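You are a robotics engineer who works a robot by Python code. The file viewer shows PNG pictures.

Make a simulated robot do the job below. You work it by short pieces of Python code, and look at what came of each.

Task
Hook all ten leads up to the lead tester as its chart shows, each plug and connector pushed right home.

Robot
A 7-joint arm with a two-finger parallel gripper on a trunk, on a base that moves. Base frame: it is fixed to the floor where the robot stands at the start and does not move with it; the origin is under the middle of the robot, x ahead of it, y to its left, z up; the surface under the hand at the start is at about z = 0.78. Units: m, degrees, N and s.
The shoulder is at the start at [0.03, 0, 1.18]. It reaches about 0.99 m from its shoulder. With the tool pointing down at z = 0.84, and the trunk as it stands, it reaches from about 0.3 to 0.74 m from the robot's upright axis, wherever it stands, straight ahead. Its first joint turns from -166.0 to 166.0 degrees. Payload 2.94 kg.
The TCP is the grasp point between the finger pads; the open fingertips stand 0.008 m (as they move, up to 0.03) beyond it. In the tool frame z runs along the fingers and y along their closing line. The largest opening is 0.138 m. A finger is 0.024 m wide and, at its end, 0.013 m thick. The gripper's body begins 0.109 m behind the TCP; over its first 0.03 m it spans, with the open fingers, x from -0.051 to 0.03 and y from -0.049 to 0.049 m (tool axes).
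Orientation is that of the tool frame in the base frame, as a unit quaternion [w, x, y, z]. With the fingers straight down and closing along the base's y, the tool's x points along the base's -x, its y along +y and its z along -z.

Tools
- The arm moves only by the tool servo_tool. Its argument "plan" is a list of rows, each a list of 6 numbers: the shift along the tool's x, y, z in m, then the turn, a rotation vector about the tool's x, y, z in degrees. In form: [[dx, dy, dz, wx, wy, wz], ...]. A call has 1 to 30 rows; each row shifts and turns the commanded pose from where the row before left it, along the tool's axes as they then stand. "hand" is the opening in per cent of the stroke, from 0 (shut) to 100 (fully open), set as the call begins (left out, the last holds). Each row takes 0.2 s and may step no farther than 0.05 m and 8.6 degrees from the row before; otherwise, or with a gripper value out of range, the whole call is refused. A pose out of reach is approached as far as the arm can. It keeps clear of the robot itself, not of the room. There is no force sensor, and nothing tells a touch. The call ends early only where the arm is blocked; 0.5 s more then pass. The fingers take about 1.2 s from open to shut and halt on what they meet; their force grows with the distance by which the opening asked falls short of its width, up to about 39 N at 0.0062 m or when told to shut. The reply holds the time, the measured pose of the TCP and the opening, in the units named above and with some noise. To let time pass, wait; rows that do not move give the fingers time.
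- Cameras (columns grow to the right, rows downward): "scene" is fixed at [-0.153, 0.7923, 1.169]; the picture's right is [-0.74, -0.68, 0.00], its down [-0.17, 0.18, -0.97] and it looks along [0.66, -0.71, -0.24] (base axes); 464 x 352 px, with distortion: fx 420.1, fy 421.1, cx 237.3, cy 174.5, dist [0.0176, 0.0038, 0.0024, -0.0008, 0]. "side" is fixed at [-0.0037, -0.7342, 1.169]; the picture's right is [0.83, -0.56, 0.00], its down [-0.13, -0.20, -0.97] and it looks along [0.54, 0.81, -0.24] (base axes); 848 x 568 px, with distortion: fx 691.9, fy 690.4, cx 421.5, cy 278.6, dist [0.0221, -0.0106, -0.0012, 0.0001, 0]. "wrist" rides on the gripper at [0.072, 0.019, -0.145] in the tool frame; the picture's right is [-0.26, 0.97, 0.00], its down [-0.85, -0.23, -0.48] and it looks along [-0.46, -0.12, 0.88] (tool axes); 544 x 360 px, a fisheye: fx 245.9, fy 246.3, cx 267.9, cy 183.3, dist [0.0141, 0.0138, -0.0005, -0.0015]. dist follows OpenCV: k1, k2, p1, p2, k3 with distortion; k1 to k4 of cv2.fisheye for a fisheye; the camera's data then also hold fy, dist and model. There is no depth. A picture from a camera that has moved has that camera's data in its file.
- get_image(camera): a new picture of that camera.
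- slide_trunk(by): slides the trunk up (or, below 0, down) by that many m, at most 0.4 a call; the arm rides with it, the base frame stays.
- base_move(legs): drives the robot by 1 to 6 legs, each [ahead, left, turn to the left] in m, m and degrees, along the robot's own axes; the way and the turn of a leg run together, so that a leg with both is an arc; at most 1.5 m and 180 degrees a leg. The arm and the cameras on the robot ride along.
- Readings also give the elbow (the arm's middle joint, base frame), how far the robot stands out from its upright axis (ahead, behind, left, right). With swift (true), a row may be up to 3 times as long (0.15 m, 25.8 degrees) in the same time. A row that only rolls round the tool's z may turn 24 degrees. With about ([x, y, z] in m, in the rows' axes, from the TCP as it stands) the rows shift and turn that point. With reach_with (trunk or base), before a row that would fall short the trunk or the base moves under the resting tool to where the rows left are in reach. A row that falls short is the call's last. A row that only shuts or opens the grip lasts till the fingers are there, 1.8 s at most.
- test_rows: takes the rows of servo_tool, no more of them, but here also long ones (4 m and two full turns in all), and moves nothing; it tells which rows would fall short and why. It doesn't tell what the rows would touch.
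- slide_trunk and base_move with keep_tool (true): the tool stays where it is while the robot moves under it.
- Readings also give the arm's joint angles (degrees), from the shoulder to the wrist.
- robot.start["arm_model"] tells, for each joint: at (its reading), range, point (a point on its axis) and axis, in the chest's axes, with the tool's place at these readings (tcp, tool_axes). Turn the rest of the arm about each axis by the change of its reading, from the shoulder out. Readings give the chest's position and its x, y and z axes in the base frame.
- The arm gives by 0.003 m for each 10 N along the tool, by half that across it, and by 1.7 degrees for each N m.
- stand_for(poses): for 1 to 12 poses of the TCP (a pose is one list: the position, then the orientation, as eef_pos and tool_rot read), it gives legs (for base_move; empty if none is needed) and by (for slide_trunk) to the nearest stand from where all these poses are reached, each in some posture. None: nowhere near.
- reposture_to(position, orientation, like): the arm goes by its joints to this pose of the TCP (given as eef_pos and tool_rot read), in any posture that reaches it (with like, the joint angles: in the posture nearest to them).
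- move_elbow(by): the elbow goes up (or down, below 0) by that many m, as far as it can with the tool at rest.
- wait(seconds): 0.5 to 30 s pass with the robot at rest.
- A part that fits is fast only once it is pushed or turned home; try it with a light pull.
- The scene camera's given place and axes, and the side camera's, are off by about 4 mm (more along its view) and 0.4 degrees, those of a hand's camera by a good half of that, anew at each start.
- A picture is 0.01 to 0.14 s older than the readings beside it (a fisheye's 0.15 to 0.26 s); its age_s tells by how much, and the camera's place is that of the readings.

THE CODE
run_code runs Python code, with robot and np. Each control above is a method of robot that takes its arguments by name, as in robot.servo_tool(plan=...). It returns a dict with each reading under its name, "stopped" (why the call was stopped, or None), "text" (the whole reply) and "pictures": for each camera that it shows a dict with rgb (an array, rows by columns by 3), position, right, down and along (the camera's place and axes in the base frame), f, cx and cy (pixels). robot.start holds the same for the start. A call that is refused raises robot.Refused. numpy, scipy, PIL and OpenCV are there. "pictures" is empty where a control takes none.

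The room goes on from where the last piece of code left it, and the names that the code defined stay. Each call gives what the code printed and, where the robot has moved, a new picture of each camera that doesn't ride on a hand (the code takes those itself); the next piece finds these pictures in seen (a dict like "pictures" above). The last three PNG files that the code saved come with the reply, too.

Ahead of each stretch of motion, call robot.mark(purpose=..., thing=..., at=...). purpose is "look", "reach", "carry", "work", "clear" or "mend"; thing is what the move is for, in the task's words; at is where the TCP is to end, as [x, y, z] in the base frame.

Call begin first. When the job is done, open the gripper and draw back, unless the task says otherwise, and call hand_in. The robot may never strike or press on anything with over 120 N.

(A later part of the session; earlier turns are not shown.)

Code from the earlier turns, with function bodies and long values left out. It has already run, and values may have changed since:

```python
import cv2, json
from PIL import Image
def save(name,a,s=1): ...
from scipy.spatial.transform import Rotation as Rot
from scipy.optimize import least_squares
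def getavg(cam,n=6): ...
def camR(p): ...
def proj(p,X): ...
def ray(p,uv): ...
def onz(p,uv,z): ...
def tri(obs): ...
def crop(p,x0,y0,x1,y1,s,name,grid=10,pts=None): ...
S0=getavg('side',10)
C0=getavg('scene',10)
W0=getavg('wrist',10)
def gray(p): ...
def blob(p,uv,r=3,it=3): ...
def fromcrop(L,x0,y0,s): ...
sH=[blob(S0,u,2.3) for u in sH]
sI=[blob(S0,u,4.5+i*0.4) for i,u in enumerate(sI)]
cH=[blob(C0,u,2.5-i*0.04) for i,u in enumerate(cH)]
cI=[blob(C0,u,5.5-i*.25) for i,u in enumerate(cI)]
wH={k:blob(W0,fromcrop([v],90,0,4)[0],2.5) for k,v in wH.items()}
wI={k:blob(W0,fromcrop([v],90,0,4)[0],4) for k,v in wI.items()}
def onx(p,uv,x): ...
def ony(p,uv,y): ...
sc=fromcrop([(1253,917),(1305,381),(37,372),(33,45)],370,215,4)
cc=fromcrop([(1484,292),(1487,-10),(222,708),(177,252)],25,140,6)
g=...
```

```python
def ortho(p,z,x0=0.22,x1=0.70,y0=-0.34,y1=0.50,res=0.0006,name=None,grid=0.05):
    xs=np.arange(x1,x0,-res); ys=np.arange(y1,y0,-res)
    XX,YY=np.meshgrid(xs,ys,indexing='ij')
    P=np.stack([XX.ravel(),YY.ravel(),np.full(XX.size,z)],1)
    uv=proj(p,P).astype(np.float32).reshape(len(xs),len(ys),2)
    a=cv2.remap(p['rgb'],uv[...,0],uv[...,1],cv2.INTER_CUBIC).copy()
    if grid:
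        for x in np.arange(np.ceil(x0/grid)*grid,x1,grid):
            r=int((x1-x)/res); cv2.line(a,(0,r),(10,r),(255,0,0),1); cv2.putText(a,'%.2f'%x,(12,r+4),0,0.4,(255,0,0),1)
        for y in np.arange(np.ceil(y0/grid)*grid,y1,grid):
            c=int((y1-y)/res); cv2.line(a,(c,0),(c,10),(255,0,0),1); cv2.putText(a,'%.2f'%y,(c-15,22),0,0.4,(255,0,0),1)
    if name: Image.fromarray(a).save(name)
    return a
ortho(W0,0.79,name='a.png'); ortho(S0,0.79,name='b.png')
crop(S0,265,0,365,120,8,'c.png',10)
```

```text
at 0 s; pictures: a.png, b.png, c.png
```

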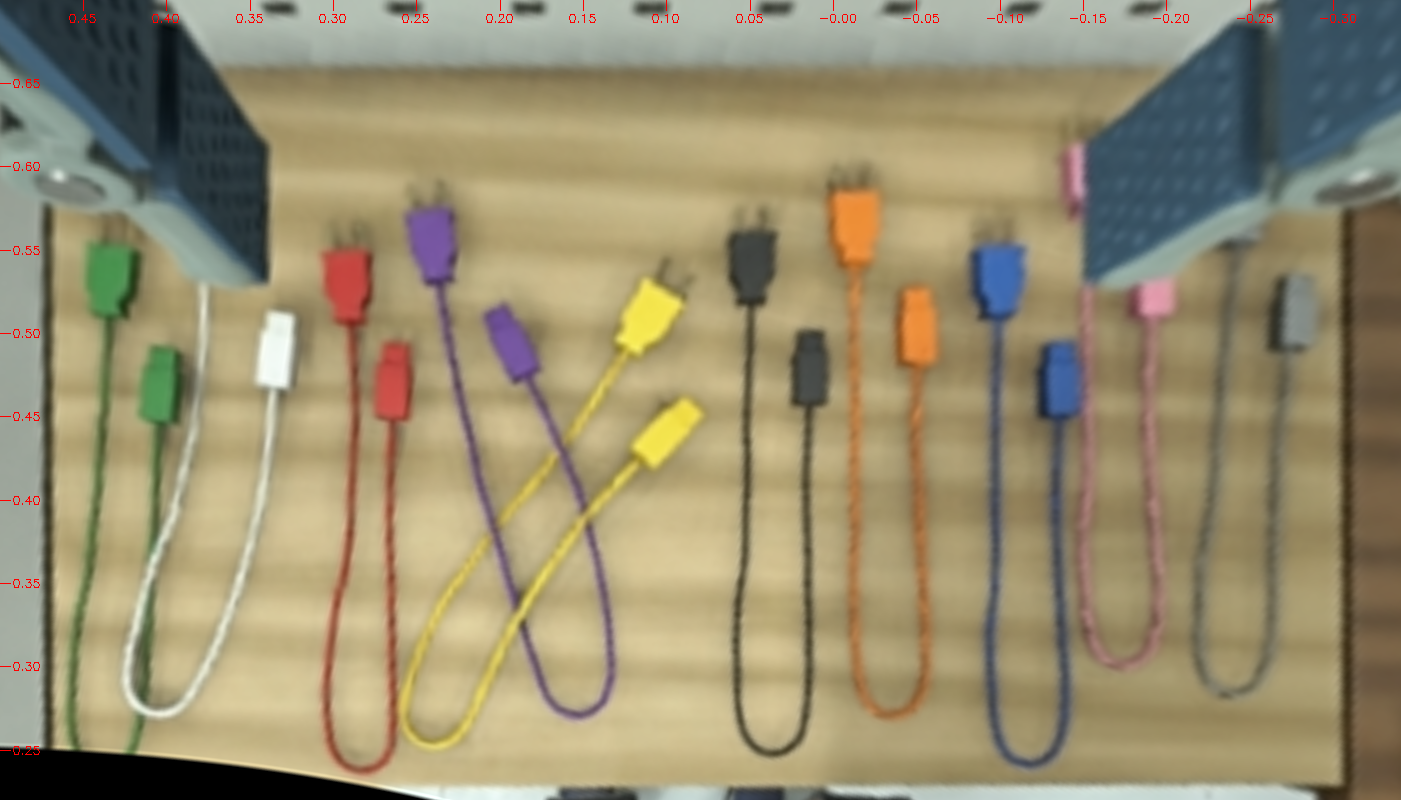

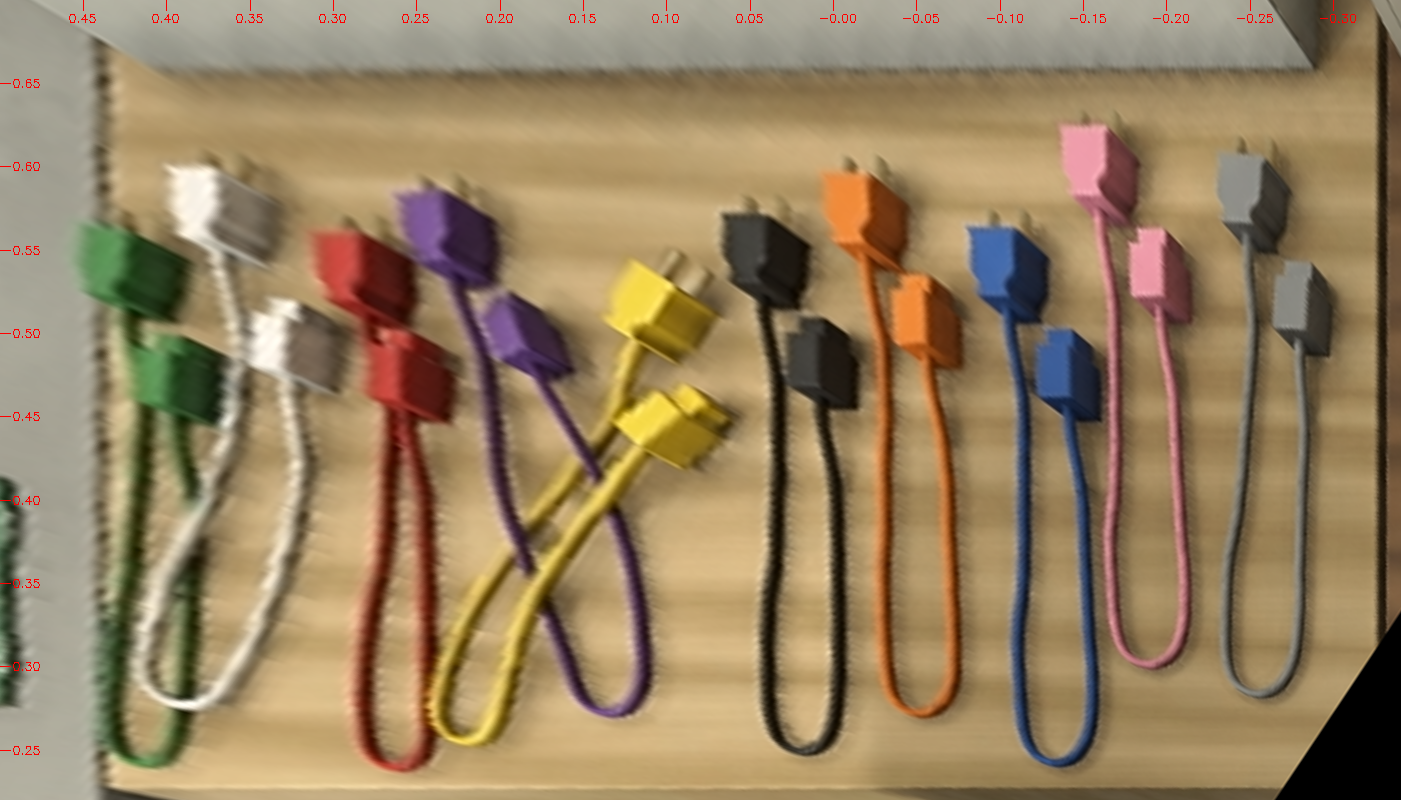

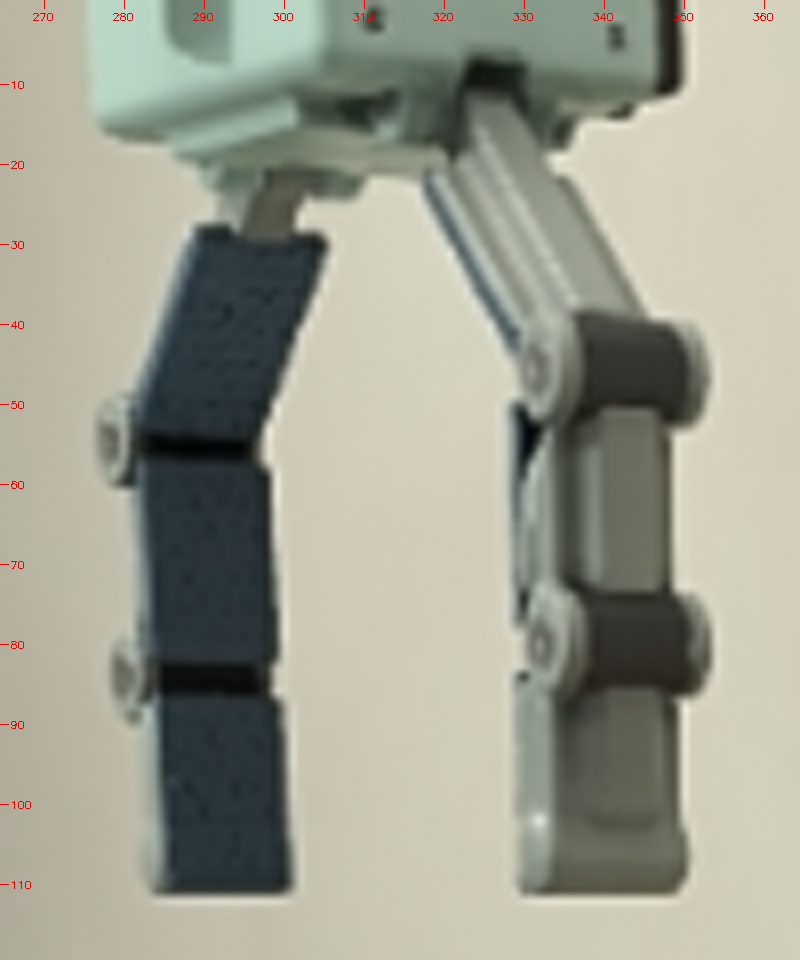

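```python
for i in range(4):
    r=robot.get_image(camera='wrist'); p=r['pictures']['wrist']; print(p['position'],p['along'],p['right'],p['age_s'],r['taken'])
def Rq(q): return Rot.from_quat([q[1],q[2],q[3],q[0]])
def qR(R): q=R.as_quat(); return [float(q[3]),float(q[0]),float(q[1]),float(q[2])]
R0=Rot.from_matrix(np.diag([-1.,1,-1]))
def Rtool(tilt=20,yaw=0,roll=0):
    return Rot.from_euler('z',yaw,degrees=True)*Rot.from_euler('x',roll,degrees=True)*Rot.from_euler('y',-tilt,degrees=True)*R0
print(Rtool().as_matrix())
cmdP=np.array([0.4078,0.1439,1.176]); cmdR=R0
def longrows(wps,P=None,R=None):
    P=cmdP if P is None else P; R=cmdR if R is None else R
    rows=[]
    for p,r in wps:
        p=np.array(p,float)
        rows.append([float(v) for v in list(R.inv().apply(p-P))+list((R.inv()*r).as_rotvec(degrees=True))]); P,R=p,r
    return rows
for t in (20,):
  for wps in ([([0.52,-0.193,0.88],Rtool(t)),([0.52,-0.193,0.81],Rtool(t)),([0.645,-0.226,0.86],Rtool(t)),([0.46,-0.137,0.81],Rtool(t)),([0.43,0.1,0.81],Rtool(t,-48)),([0.645,0.386,0.86],Rtool(t)),([0.645,0.386,0.93],Rtool(t)),([0.52,0.432,0.81],Rtool(t))],):
    print(robot.test_rows(plan=longrows(wps))['text'])
print(robot.stand_for(poses=[[0.645,0.386,0.86]+qR(Rtool(20)),[0.645,-0.226,0.86]+qR(Rtool(20)),[0.46,0.0,0.81]+qR(Rtool(20))])['text'])
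```

```text
[0.3361 0.1637 1.3208] [ 0.459  -0.1244 -0.8797] [0.2624 0.965  0.0005] 0.213 
[0.3361 0.1637 1.3208] [ 0.459  -0.1244 -0.8797] [0.2624 0.965  0.0005] 0.213 
[0.3361 0.1637 1.3208] [ 0.459  -0.1244 -0.8797] [0.2624 0.965  0.0005] 0.213 
[0.3361 0.1637 1.3208] [ 0.459  -0.1244 -0.8797] [0.2624 0.965  0.0005] 0.213 
[[-0.9397  0.      0.342 ]
 [ 0.      1.      0.    ]
 [-0.342   0.     -0.9397]]
every row is in reach
legs: [[0.075, 0.075, 0.0]]
by: 0.0
at 0 s; pictures: scene, side
```

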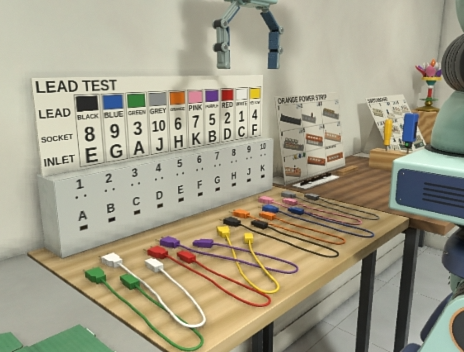

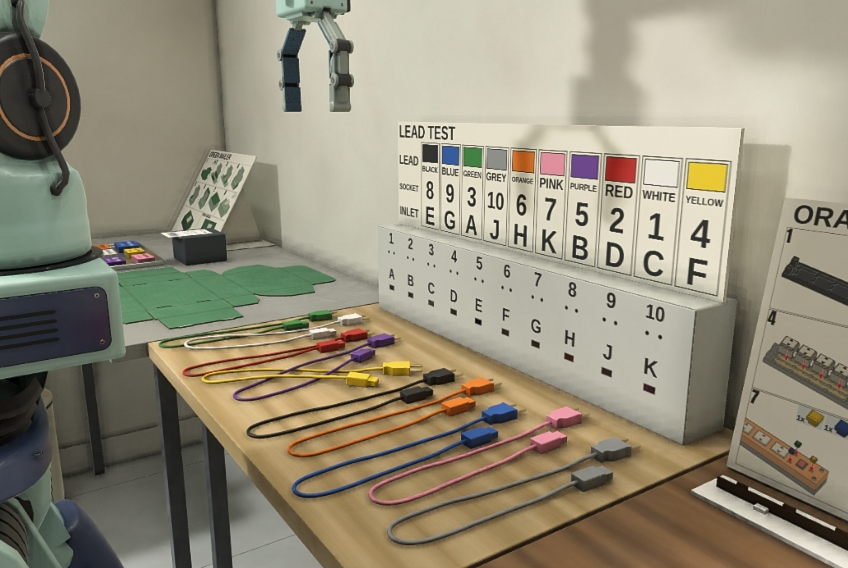

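```python
from scipy.spatial.transform import Slerp
LOG=[]
def path_rows(wps,vmax=0.04,wmax=6.5,blend=0.03,ease=True,vend=None):
    # polyline with rounded corners, resampled with ease in/out
    Ps=[cmdP]+[np.array(w[0],float) for w in wps]; Rs=[cmdR]+[w[1] for w in wps]
    pts=[Ps[0]]; par=[0.0]
    for i in range(1,len(Ps)-1):
        a,b,c=Ps[i-1],Ps[i],Ps[i+1]; la=np.linalg.norm(b-a); lc=np.linalg.norm(c-b)
        bl=wps[i-1][2] if len(wps[i-1])>2 else blend
        da=min(bl,la*0.5); dc=min(bl,lc*0.5)
        p0=b+(a-b)*da/max(la,1e-9); p1=b+(c-b)*dc/max(lc,1e-9)
        s0=i-da/max(la,1e-9); s1=i+dc/max(lc,1e-9)
        for t in np.linspace(0,1,12):
            pts.append((1-t)**2*p0+2*t*(1-t)*b+t*t*p1); par.append((1-t)**2*s0+2*t*(1-t)*i+t*t*s1)
    pts.append(Ps[-1]); par.append(len(Ps)-1.0)
    pts=np.array(pts); par=np.maximum.accumulate(np.clip(np.array(par),0,len(Ps)-1))
    u=np.linspace(0,len(pts)-1,(len(pts)-1)*20+1)
    pts=np.stack([np.interp(u,np.arange(len(pts)),pts[:,k]) for k in range(3)],1); par=np.interp(u,np.arange(len(par)),par)
    sl=Slerp(np.arange(len(Ps)),Rot.concatenate(Rs)); RR=sl(par)
    ds=np.maximum(np.linalg.norm(np.diff(pts,axis=0),axis=1)/vmax,np.degrees((RR[:-1].inv()*RR[1:]).magnitude())/wmax)+1e-9
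    s=np.r_[0,np.cumsum(ds)]; L=s[-1]
    if ease:
        n=max(1,int(np.ceil(L+(1.6 if L>1 else 1.5*L))))
        w=np.array([min(1,(k+1)/2.2,(n-k)/3.0) for k in range(n)])
        while L/w.sum()*w.max()>1.15:
            n+=1; w=np.array([min(1,(k+1)/2.2,(n-k)/3.0) for k in range(n)])
    else:
        n=max(1,int(np.ceil(L-1e-6))); w=np.ones(n)
    ss=np.cumsum(w)/w.sum()*L
    out=[(np.array([np.interp(x,s,pts[:,k]) for k in range(3)]),sl(min(np.interp(x,s,par),len(Ps)-1))) for x in ss]
    return out
def run(poses,hand=None,pre=0,post=0,quiet=False):
    global cmdP,cmdR,last
    rows=[[0.]*6]*pre+longrows(poses)+[[0.]*6]*post
    kw={} if hand is None else {'hand':float(hand)}
    r=robot.servo_tool(plan=rows,**kw)
    if poses: cmdP,cmdR=np.array(poses[-1][0],float),poses[-1][1]
    last=r
    e=np.array(r['eef_pos'])-cmdP; er=(Rq(r['tool_rot'])*cmdR.inv()).as_rotvec(degrees=True)
    LOG.append((r['t'],cmdP.copy(),cmdR,np.array(r['eef_pos']),Rq(r['tool_rot']),r['opening']))
    if not quiet or r['stopped']: print('t %.1f n=%d cmd'%(r['t'],len(rows)),cmdP,'err mm',np.round(e*1000,1),'rot',np.round(er,2),'open %.1f'%(r['opening']*1000),'STOP: '+str(r['stopped']) if r['stopped'] else '')
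    return r
def go(wps,hand=None,pre=0,post=0,quiet=False,**k):
    return run(path_rows(wps,**k),hand,pre,post,quiet)
def pct(w): return w/0.138*100
VIEWS=[]
def snap(n=4,side=True,scene=False):
    d={'w':getavg('wrist',n),'cmd':(cmdP.copy(),cmdR),'r':last}
    if side: d['s']=getavg('side',n)
    if scene: d['c']=getavg('scene',n)
    VIEWS.append(d); return d
robot.mark(purpose='reach',thing='pink connector',at=[0.52,-0.195,0.812])
r=go([([0.47,-0.11,0.985],Rtool(20))],hand=pct(0.030))
print(r['text']); print(r['pictures'].keys())
v1=snap(6,scene=True)
print(v1['w']['position'],v1['w']['along'])
save('w.png',v1['w']['rgb'],2.5)
```

```text
t 2.5 n=10 cmd [ 0.47  -0.11   0.985] err mm [-0.4  1.3  0.4] rot [0.09 0.19 0.13] open 30.1 
t: 2.5
eef_pos: [0.4696, -0.1087, 0.9854]
tool_rot: [0.172, -0.001, 0.985, 0.001]
opening: 0.0301
joint angles: [7.1, 17.8, -11.6, 128.6, 33.2, 17.7, -48.1]
elbow: [0.1709, -0.0239, 1.5108]
joints allow a turn about the tool's z of: [250.0, -220.0]
trunk travel left (down, up): [-0.4, 0.054]
robot x, y, heading: [-0.001, -0.0006, 0.0]
stands out: [0.491, 0.283, 0.283, 0.283]
chest position: [-0.0004, 0.0001, 1.179]
chest axes: [[1.0, 0.0, 0.0001], [0.0, 1.0, -0.0002], [-0.0001, 0.0002, 1.0]]
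dict_keys([])
[ 0.3532 -0.0886  1.098 ] [ 0.7309 -0.1217 -0.6715]
at 3 s; pictures: scene, side, w.png
```

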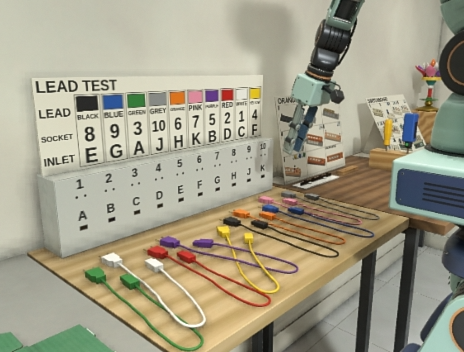

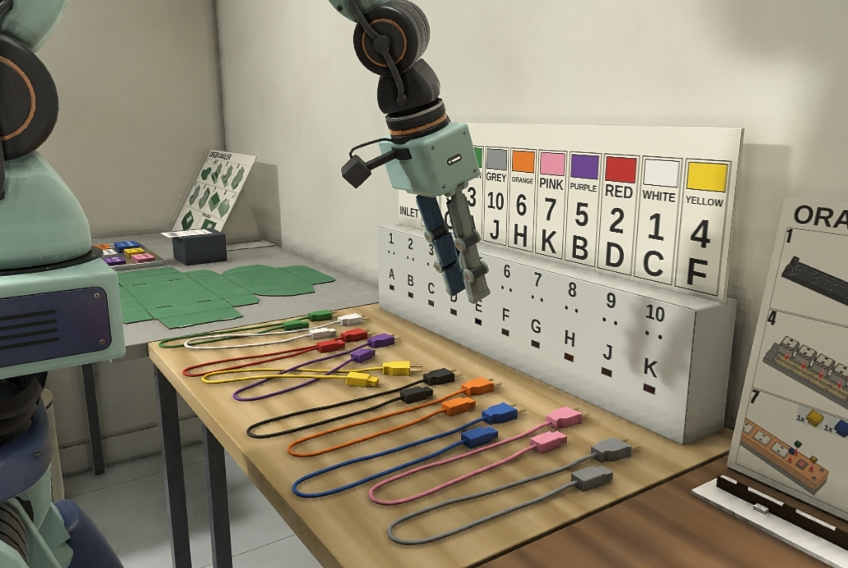

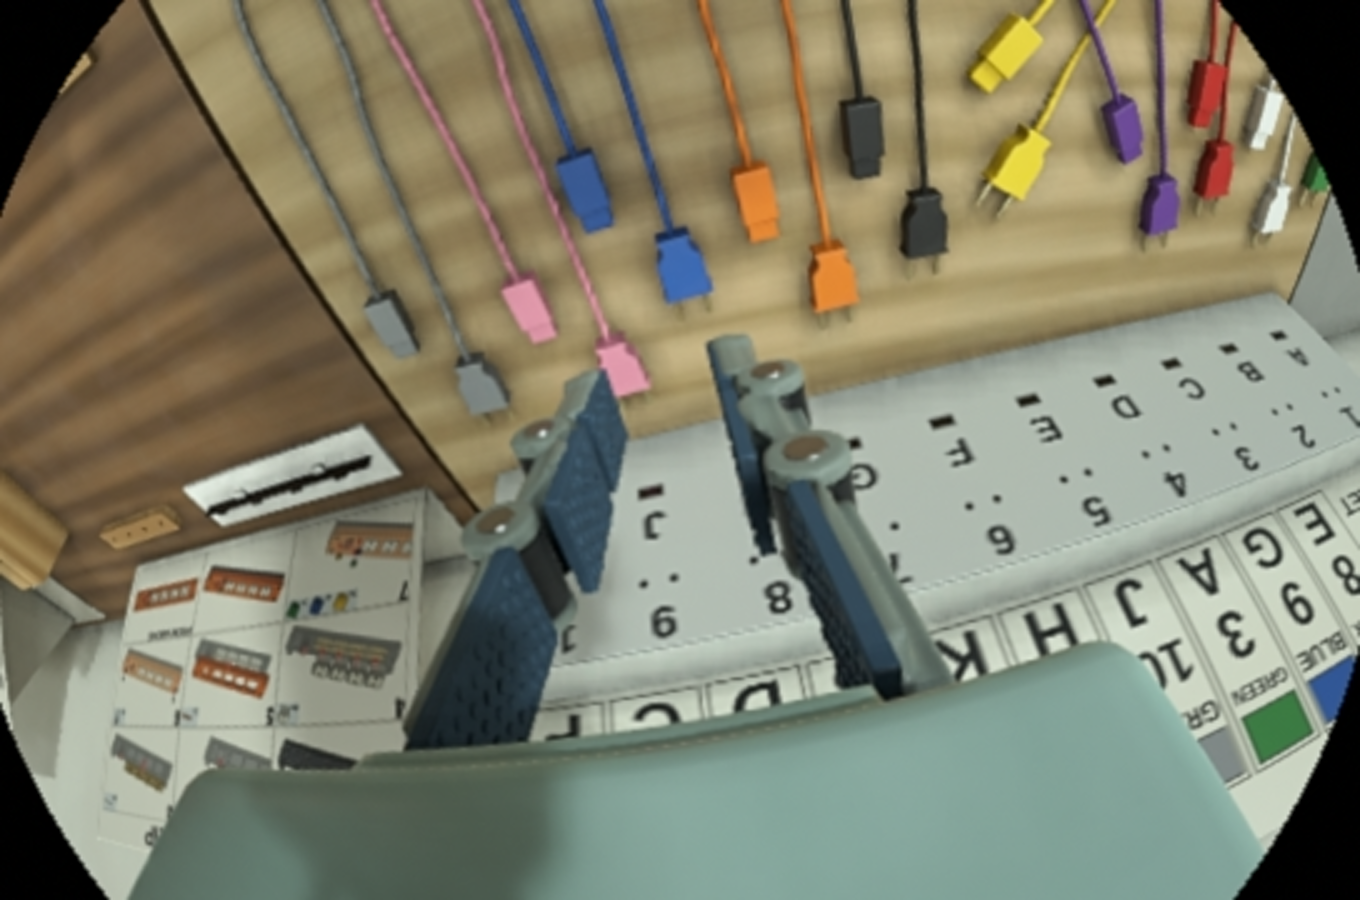

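```python
def show(r):
    e=np.array(r['eef_pos'])-cmdP; er=(Rq(r['tool_rot'])*cmdR.inv()).as_rotvec(degrees=True)
    return np.round(e*1000,1),np.round(er,2),r['opening']
for i in range(3):
    r=robot.wait(seconds=0.5); p=robot.get_image(camera='wrist')['pictures']['wrist']
    Rm=Rq(r['tool_rot'])
    print(r['t'],show(r),r['joint angles'],'cam in cmd tool',cmdR.inv().apply(p['position']-cmdP),'in meas',Rm.inv().apply(p['position']-r['eef_pos']),cmdR.inv().apply(p['along']),cmdR.inv().apply(p['right']))
print(R0.inv().apply(W0['position']-np.array(robot.start['eef_pos'])),R0.inv().apply(W0['along']),R0.inv().apply(W0['right']))
crop(v1['s'],400,180,520,320,8,'a.png',10)
crop(v1['c'],265,90,335,170,12,'b.png',10)
```

```text
3.1 (array([-1.2,  0.7,  1.4]), array([0.09, 0.19, 0.13]), 0.0301) [7.0, 17.8, -11.8, 128.5, 33.1, 17.8, -47.9] cam in cmd tool [ 0.0709  0.0196 -0.1465] in meas [ 0.0707  0.0193 -0.1445] [-0.4581 -0.121   0.8806] [-0.2586  0.966  -0.0018]
3.6 (array([-1.3,  0.7,  1.4]), array([0.09, 0.19, 0.13]), 0.0301) [7.0, 17.8, -11.8, 128.5, 33.1, 17.8, -47.9] cam in cmd tool [ 0.0709  0.0197 -0.1465] in meas [ 0.0706  0.0194 -0.1444] [-0.4581 -0.121   0.8806] [-0.2587  0.9659 -0.0018]
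4.1 (array([-1.3,  0.7,  1.4]), array([0.09, 0.19, 0.13]), 0.0301) [7.0, 17.8, -11.8, 128.5, 33.1, 17.8, -47.9] cam in cmd tool [ 0.0709  0.0197 -0.1465] in meas [ 0.0706  0.0194 -0.1444] [-0.4581 -0.1211  0.8806] [-0.2588  0.9659 -0.0018]
[ 0.0713  0.0192 -0.1452] [-0.459  -0.1244  0.8797] [-0.2624  0.965  -0.0005]
at 4 s; pictures: scene, side, a.png, b.png
```

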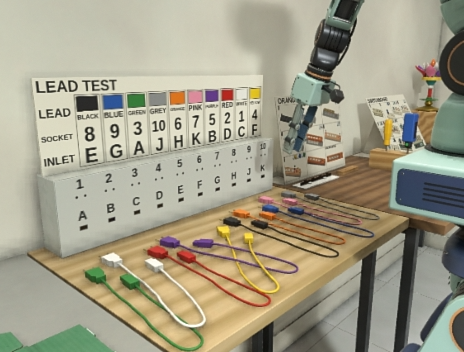

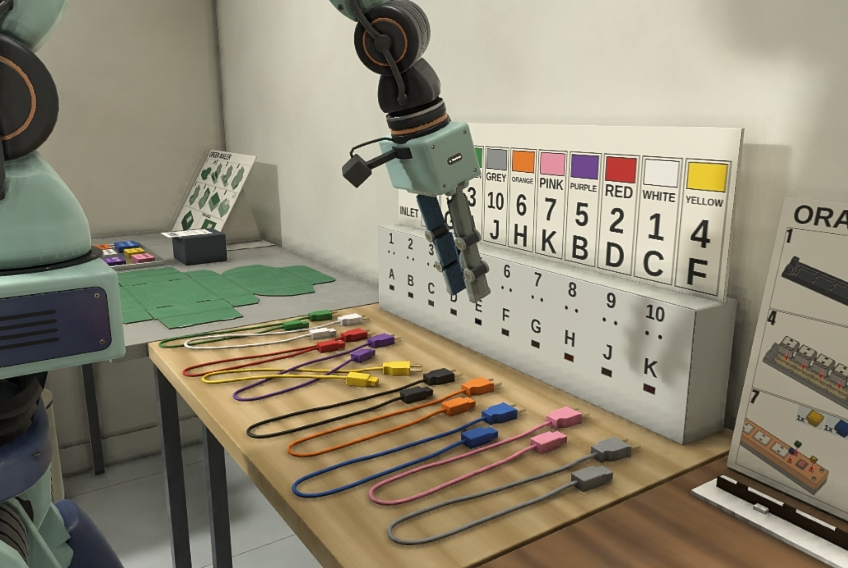

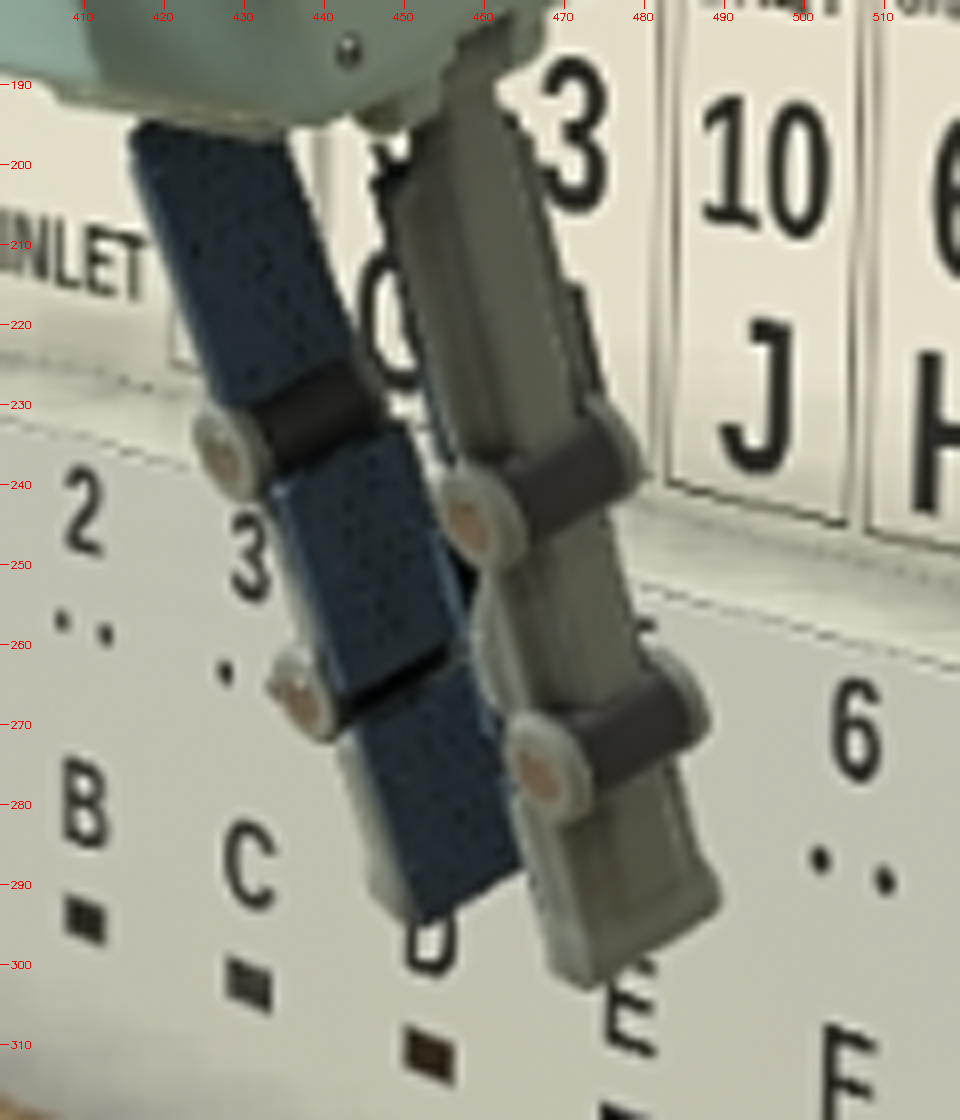

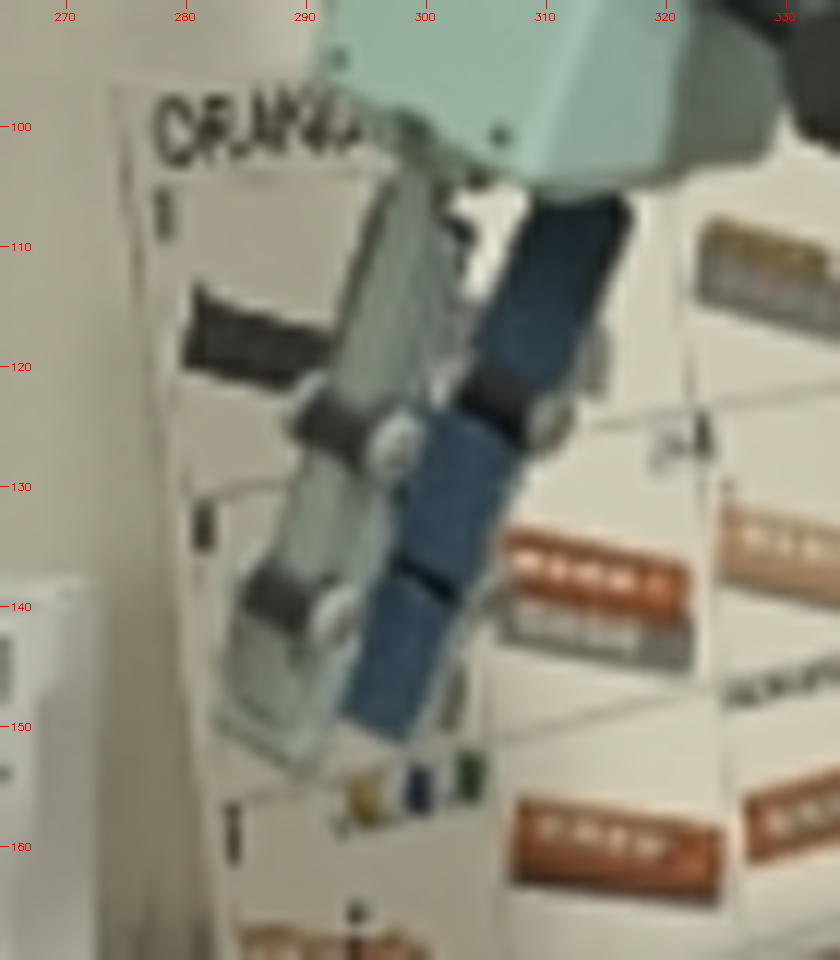

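```python
Mp=np.array([0.0716,0.0194,-0.145]); MR=(camR(W0)@R0.as_matrix())   # rows: cam axes in tool frame
def toolpose(p):
    R=Rot.from_matrix(camR(p).T@MR); return p['position']-R.apply(Mp),R
def perr(p):
    P,R=toolpose(p); return np.round((P-cmdP)*1000,2),np.round((R*cmdR.inv()).as_rotvec(degrees=True),2)
print(toolpose(W0)[0],perr(v1['w']))
# parameters: side(6) scene(6) wrist(6) tester: x,y0,zi,zs,yaw,pitch
PAR=np.r_[np.zeros(18),0.673,0.080,0.834,0.904,0.0,0.068]
def cal(p,kind,par=None):
    par=PAR if par is None else par
    q=dict(p)
    if kind=='w':
        P,R=toolpose(p); d=par[12:18]
        q['position']=P+R.apply(Mp+d[:3]); A=R.apply(Rot.from_rotvec(d[3:]).apply(MR))
    else:
        d=par[0:6] if kind=='s' else par[6:12]
        q['position']=p['position']+d[:3]; A=Rot.from_rotvec(d[3:]).apply(camR(p))
    q['right'],q['down'],q['along']=A
    return q
def tpoint(dy,z,par=None,dx=0):
    par=PAR if par is None else par
    a=par[22]; return np.array([par[18]-np.sin(a)*dy+np.cos(a)*dx,par[19]+np.cos(a)*dy+np.sin(a)*dx,z])
def feats(par=None):
    par=PAR if par is None else par
    F=[]
    for c in range(10):
        for s in (1,-1): F.append(tpoint((4.5-c)*par[23]+s*0.0095,par[21],par))
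    for c in range(10): F.append(tpoint((4.5-c)*par[23],par[20],par))
    return np.array(F)
OBS=[]  # (pic,kind,{idx:uv})
OBS.append((S0,'s',{**{i:sH[i] for i in range(20)},**{20+i:sI[i] for i in range(10)}}))
OBS.append((C0,'c',{**{i:cH[i] for i in range(20)},**{20+i:cI[i] for i in range(10)}}))
OBS.append((W0,'w',{**wH,**{20+k:v for k,v in wI.items()}}))
def detect(p,kind,tol=3.0,skip=()):
    q=cal(p,kind); F=feats(); uv=proj(q,F); g=gray(p); out={}
    H,W=g.shape
    for i in range(30):
        if i in skip: continue
        if i<20: sz=np.linalg.norm(proj(q,F[i]+[0,0.0026,0])[0]-uv[i])
        else: sz=np.linalg.norm(proj(q,F[i]+[0,0.009,0.004])[0]-uv[i]); sz=max(sz,np.linalg.norm(proj(q,F[i]+[0,0.009,-0.004])[0]-uv[i]))
        r=sz+1.8; m=int(r+tol+4)
        u,v=uv[i]
        if not(m<u<W-m and m<v<H-m): continue
        try: b=blob(p,uv[i],r+1,3); b=blob(p,b,r,2)
        except Exception: continue
        if not np.all(np.isfinite(b)) or np.linalg.norm(b-uv[i])>tol: continue
        an=np.linspace(0,2*np.pi,24,endpoint=False)
        ring=cv2.remap(g,(b[0]+(r+.3)*np.cos(an)).astype(np.float32)[None],(b[1]+(r+.3)*np.sin(an)).astype(np.float32)[None],cv2.INTER_LINEAR)[0]
        c=g[int(round(b[1])),int(round(b[0]))]
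        if np.median(ring)<80 or ring.min()<0.8*np.median(ring) or c>0.85*np.median(ring): continue
        out[i]=b
    return out
EXTRA=[]
def solve(posefree=0.0,verbose=True):
    global PAR
    nW=[k for k,o in enumerate(OBS) if o[1]=='w']
    def res(x):
        par=x[:24]; F=feats(par); out=[]
        for k,(p,kind,d) in enumerate(OBS):
            q=cal(p,kind,par)
            if kind=='w' and posefree:
                j=24+3*nW.index(k); q['position']=q['position']+x[j:j+3]; out.append(x[j:j+3]/posefree)
            idx=list(d); out.append(((proj(q,F[idx])-np.array([d[i] for i in idx]))/0.15).ravel())
        for f in EXTRA: out.append(f(par))
        out.append(par[:18]/np.r_[[.004]*3,[.007]*3,[.004]*3,[.007]*3,[.0025]*3,[.004]*3])
        return np.concatenate(out)
    x0=np.r_[PAR,np.zeros(3*len(nW) if posefree else 0)]
    s=least_squares(res,x0,x_scale=0.001,loss='soft_l1')
    PAR=s.x[:24]; sd=np.sqrt(np.diag(np.linalg.inv(s.jac.T@s.jac)))
    if verbose:
        for n,a in (('side',0),('scene',6),('wrist',12)): print(n,np.round(PAR[a:a+3]*1000,2),np.round(np.degrees(PAR[a+3:a+6]),3),'sd',np.round(sd[a:a+3]*1000,2))
        print('tester',np.round(PAR[18:24]*1000,2),'sd',np.round(sd[18:24]*1000,2))
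        if posefree: print(np.round(s.x[24:].reshape(-1,3)*1000,2))
        else:
            F=feats()
            for p,kind,d in OBS:
                idx=list(d); e=proj(cal(p,kind),F[idx])-np.array([d[i] for i in idx]); print(kind,len(idx),'rms %.2f'%np.sqrt((e**2).mean()),'mean',np.round(e.mean(0),2),end=' | ')
            print()
solve()
d=detect(v1['w'],'w'); print(sorted(d)); OBS.append((v1['w'],'w',d)); solve()
```

```text
[0.4077 0.1443 1.1758] (array([-0.13,  2.42,  0.94]), array([0.05, 0.13, 0.16]))
side [-2.   -0.25  0.92] [0.138 0.042 0.195] sd [3.33 3.22 2.28]
scene [-1.63 -2.29  0.03] [-0.114  0.084 -0.127] sd [3.24 3.38 2.68]
wrist [-1.5   0.93  0.37] [ 0.154 -0.127  0.041] sd [2.52 2.2  2.04]
tester [666.19  79.51 837.46 907.15   0.91  67.73] sd [2.96 2.49 2.5  2.37 2.68 0.21]
s 30 rms 0.04 mean [ 0. -0.] | c 30 rms 0.05 mean [-0.  0.] | w 24 rms 0.07 mean [-0.  0.] | 
[0, 1, 2, 3, 4, 5, 6, 7, 8, 9, 10, 11, 12, 16, 17, 20, 21, 22, 23, 24, 25]
side [-2.29  2.12  2.9 ] [0.137 0.038 0.05 ] sd [2.3  2.29 2.03]
scene [ 0.9  -2.44  1.47] [-0.101  0.024 -0.224] sd [2.83 2.32 2.63]
wrist [-3.31  0.11 -2.  ] [ 0.06  -0.063  0.169] sd [1.48 2.06 1.62]
tester [666.9   78.86 839.98 909.58  -1.54  67.61] sd [1.3  2.19 1.78 1.73 1.67 0.07]
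s 30 rms 0.04 mean [ 0. -0.] | c 30 rms 0.05 mean [-0.  0.] | w 24 rms 0.09 mean [0.   0.01] | w 21 rms 0.06 mean [-0.  0.] |
at 4 s; pictures: none, as the robot has not moved
```

```python
v1b=snap(6,scene=True)
print(perr(v1b['w']),perr(v1['w']))
d2=detect(v1b['w'],'w')
print(np.array([d2[i]-d[i] for i in d if i in d2]).mean(0),np.array([d2[i]-d[i] for i in d if i in d2]).std(0))
F=feats(); idx=[i for i in d if i in d2]
print('predicted by pose change',(proj(cal(v1b['w'],'w'),F[idx])-proj(cal(v1['w'],'w'),F[idx])).mean(0))
a=gray(v1['s'])[60:300,350:500]; b=gray(v1b['s'])[60:300,350:500]
print(np.abs(a-b).mean(),np.abs(a-b).max())
```

```text
(array([0.08, 0.82, 1.45]), array([0.02, 0.09, 0.24])) (array([-0.13,  2.42,  0.94]), array([0.05, 0.13, 0.16]))
[-0.0735 -0.5204] [0.1043 0.12  ]
predicted by pose change [ 0.4524 -0.3645]
4.382258 156.2222
at 4 s; pictures: none, as the robot has not moved
```

```python
OBS[-1]=(v1b['w'],'w',d2)
EXTRA.append(lambda par: np.array([(par[23]-0.068)/0.00005]))
solve(); solve(0.0005)
def ontool_y(q,uv,P,R,y):
    v=R.inv().apply(ray(q,uv)); o=R.inv().apply(q['position']-P)
    t=(y-o[1])/v[:,1]; return o+v*t[:,None]
P,R=toolpose(v1b['w'])
crop(v1b['s'],425,250,505,315,14,'a.png',10)
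crop(v1b['w'],170,120,360,260,7,'b.png',10)
print(ontool_y(cal(S0,'s'),fromcrop([(422,925),(522,868)],400,180,8),P,R,0.015))
print(ontool_y(cal(C0,'c'),fromcrop([(402,742),(343,715)],265,90,12),P,R,-0.015))
P0,R00=toolpose(W0)
print(ontool_y(cal(S0,'s'),fromcrop([(165,892),(292,892)],265,0,8),P0,R00,0.069))
```

```text
side [-6.34 -2.14  1.92] [0.14  0.045 0.029] sd [2.38 2.21 1.85]
scene [-2.33  0.58  0.92] [-0.11   0.07  -0.285] sd [2.91 2.19 2.53]
wrist [-1.3   0.55 -1.56] [ 0.117 -0.053  0.251] sd [1.24 2.03 1.46]
tester [666.09  77.99 837.51 907.42  -2.06  67.93] sd [1.21 2.14 1.52 1.47 1.59 0.06]
s 30 rms 0.04 mean [ 0. -0.] | c 30 rms 0.05 mean [-0.  0.] | w 24 rms 0.09 mean [0.01 0.01] | w 22 rms 0.06 mean [-0.  0.] | 
side [-7.17 -2.54  1.59] [ 0.14   0.048 -0.044] sd [2.85 2.2  2.12]
scene [-1.65  1.25  0.69] [-0.105  0.073 -0.341] sd [2.86 2.27 2.64]
wrist [-1.59  0.39 -1.2 ] [ 0.147 -0.043  0.331] sd [1.81 2.05 1.87]
tester [666.73  77.28 836.89 906.85  -3.31  67.97] sd [1.86 2.23 1.87 1.85 1.79 0.06]
[[ 0.35  0.23  0.07]
 [-0.23 -0.21 -0.11]]
[[ 0.0164  0.015   0.0254]
 [-0.0032  0.015   0.026 ]]
[[ 0.0172 -0.015   0.0237]
 [ 0.0009 -0.015   0.0253]]
[[ 0.0153  0.069   0.005 ]
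 [-0.0091  0.069   0.005 ]]
at 4 s; pictures: a.png, b.png
```

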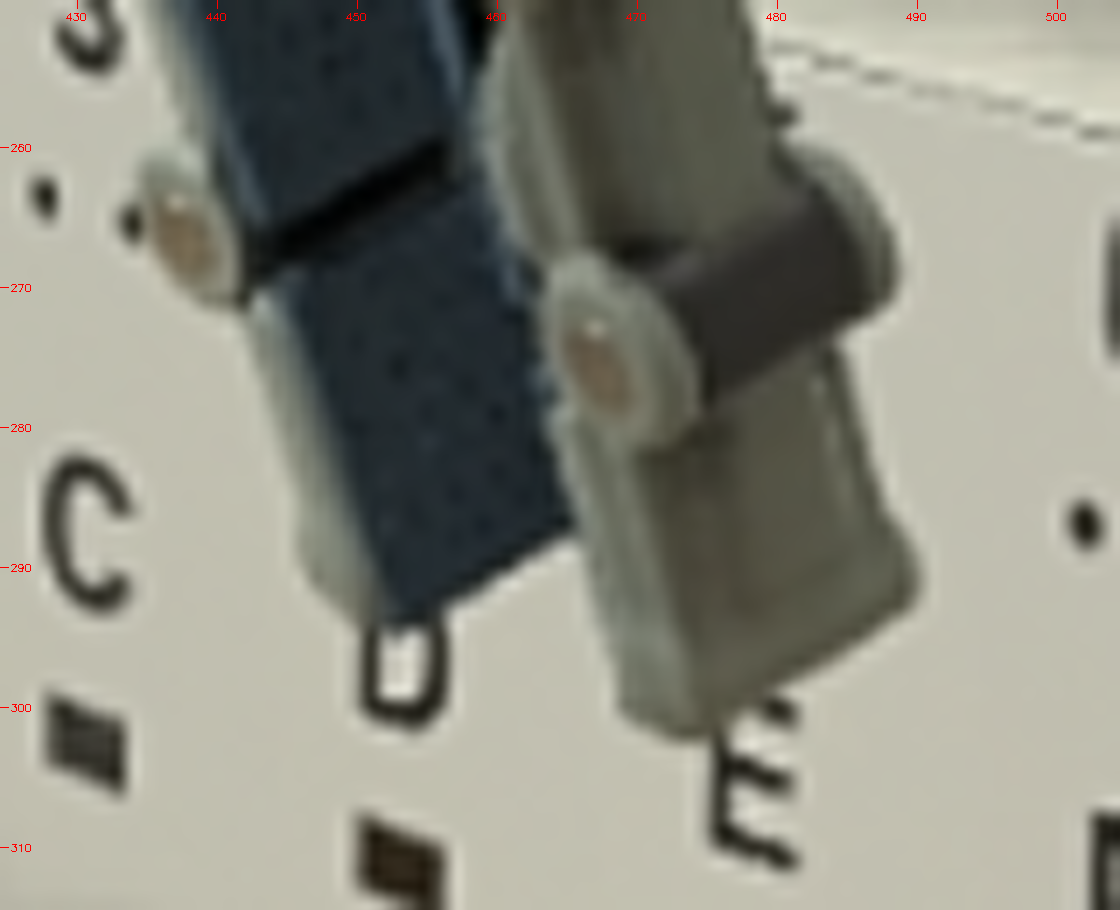

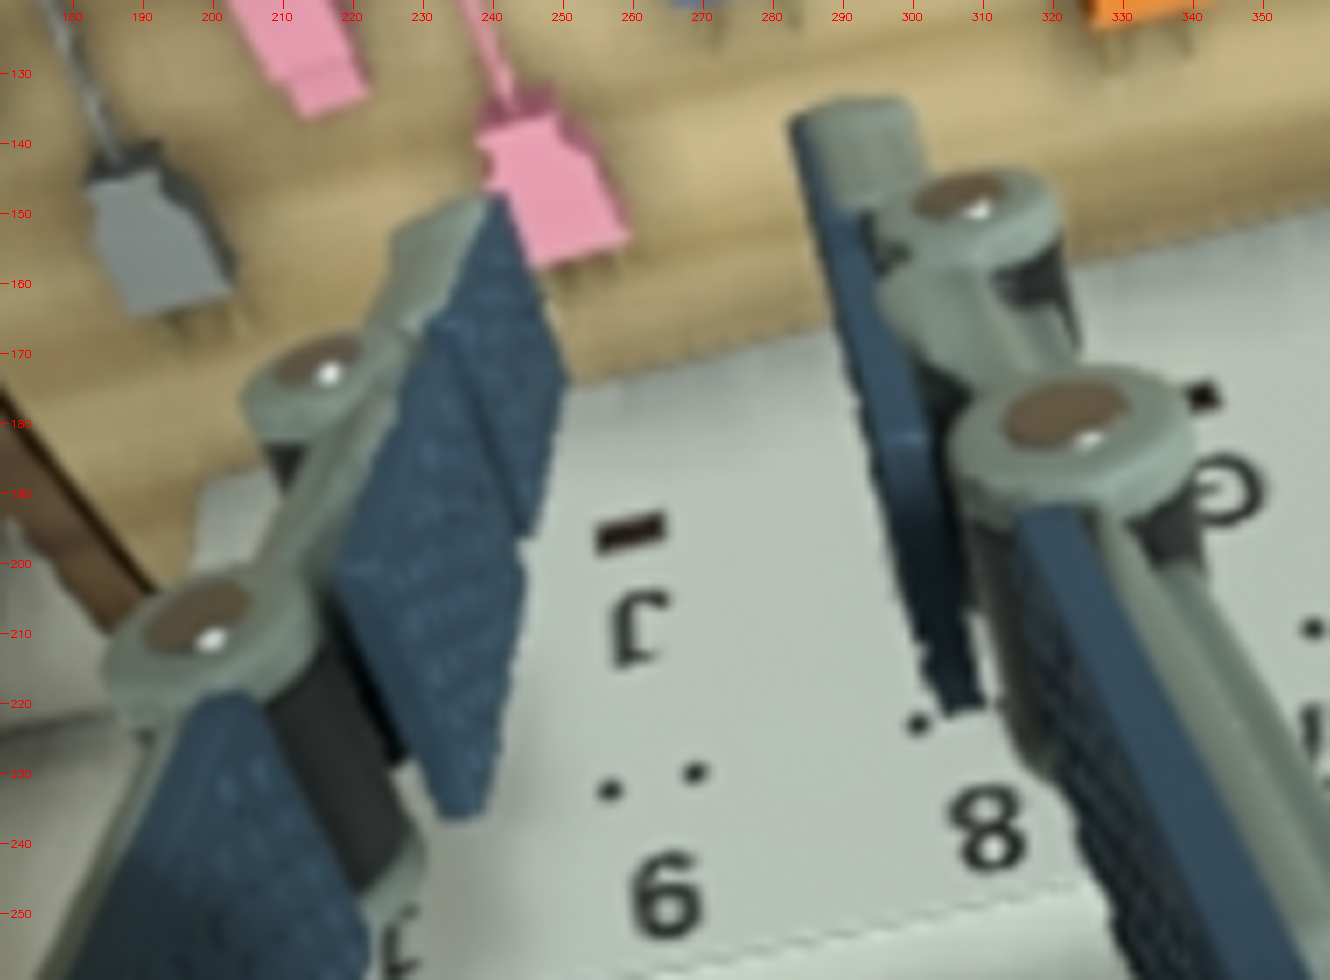

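```python
a=crop(W0,80,165,200,290,7,None,10); b=crop(W0,355,115,480,240,7,None,10)
Image.fromarray(np.hstack([a,b])).save('a.png')
crop(v1b['s'],415,220,495,310,12,'b.png',10)
a=crop(C0,205,10,295,80,12,None,10); b=crop(v1b['c'],275,100,325,170,12,None,10)
Image.fromarray(np.hstack([a,b])).save('c.png')
```

```text
at 4 s; pictures: a.png, b.png, c.png
```

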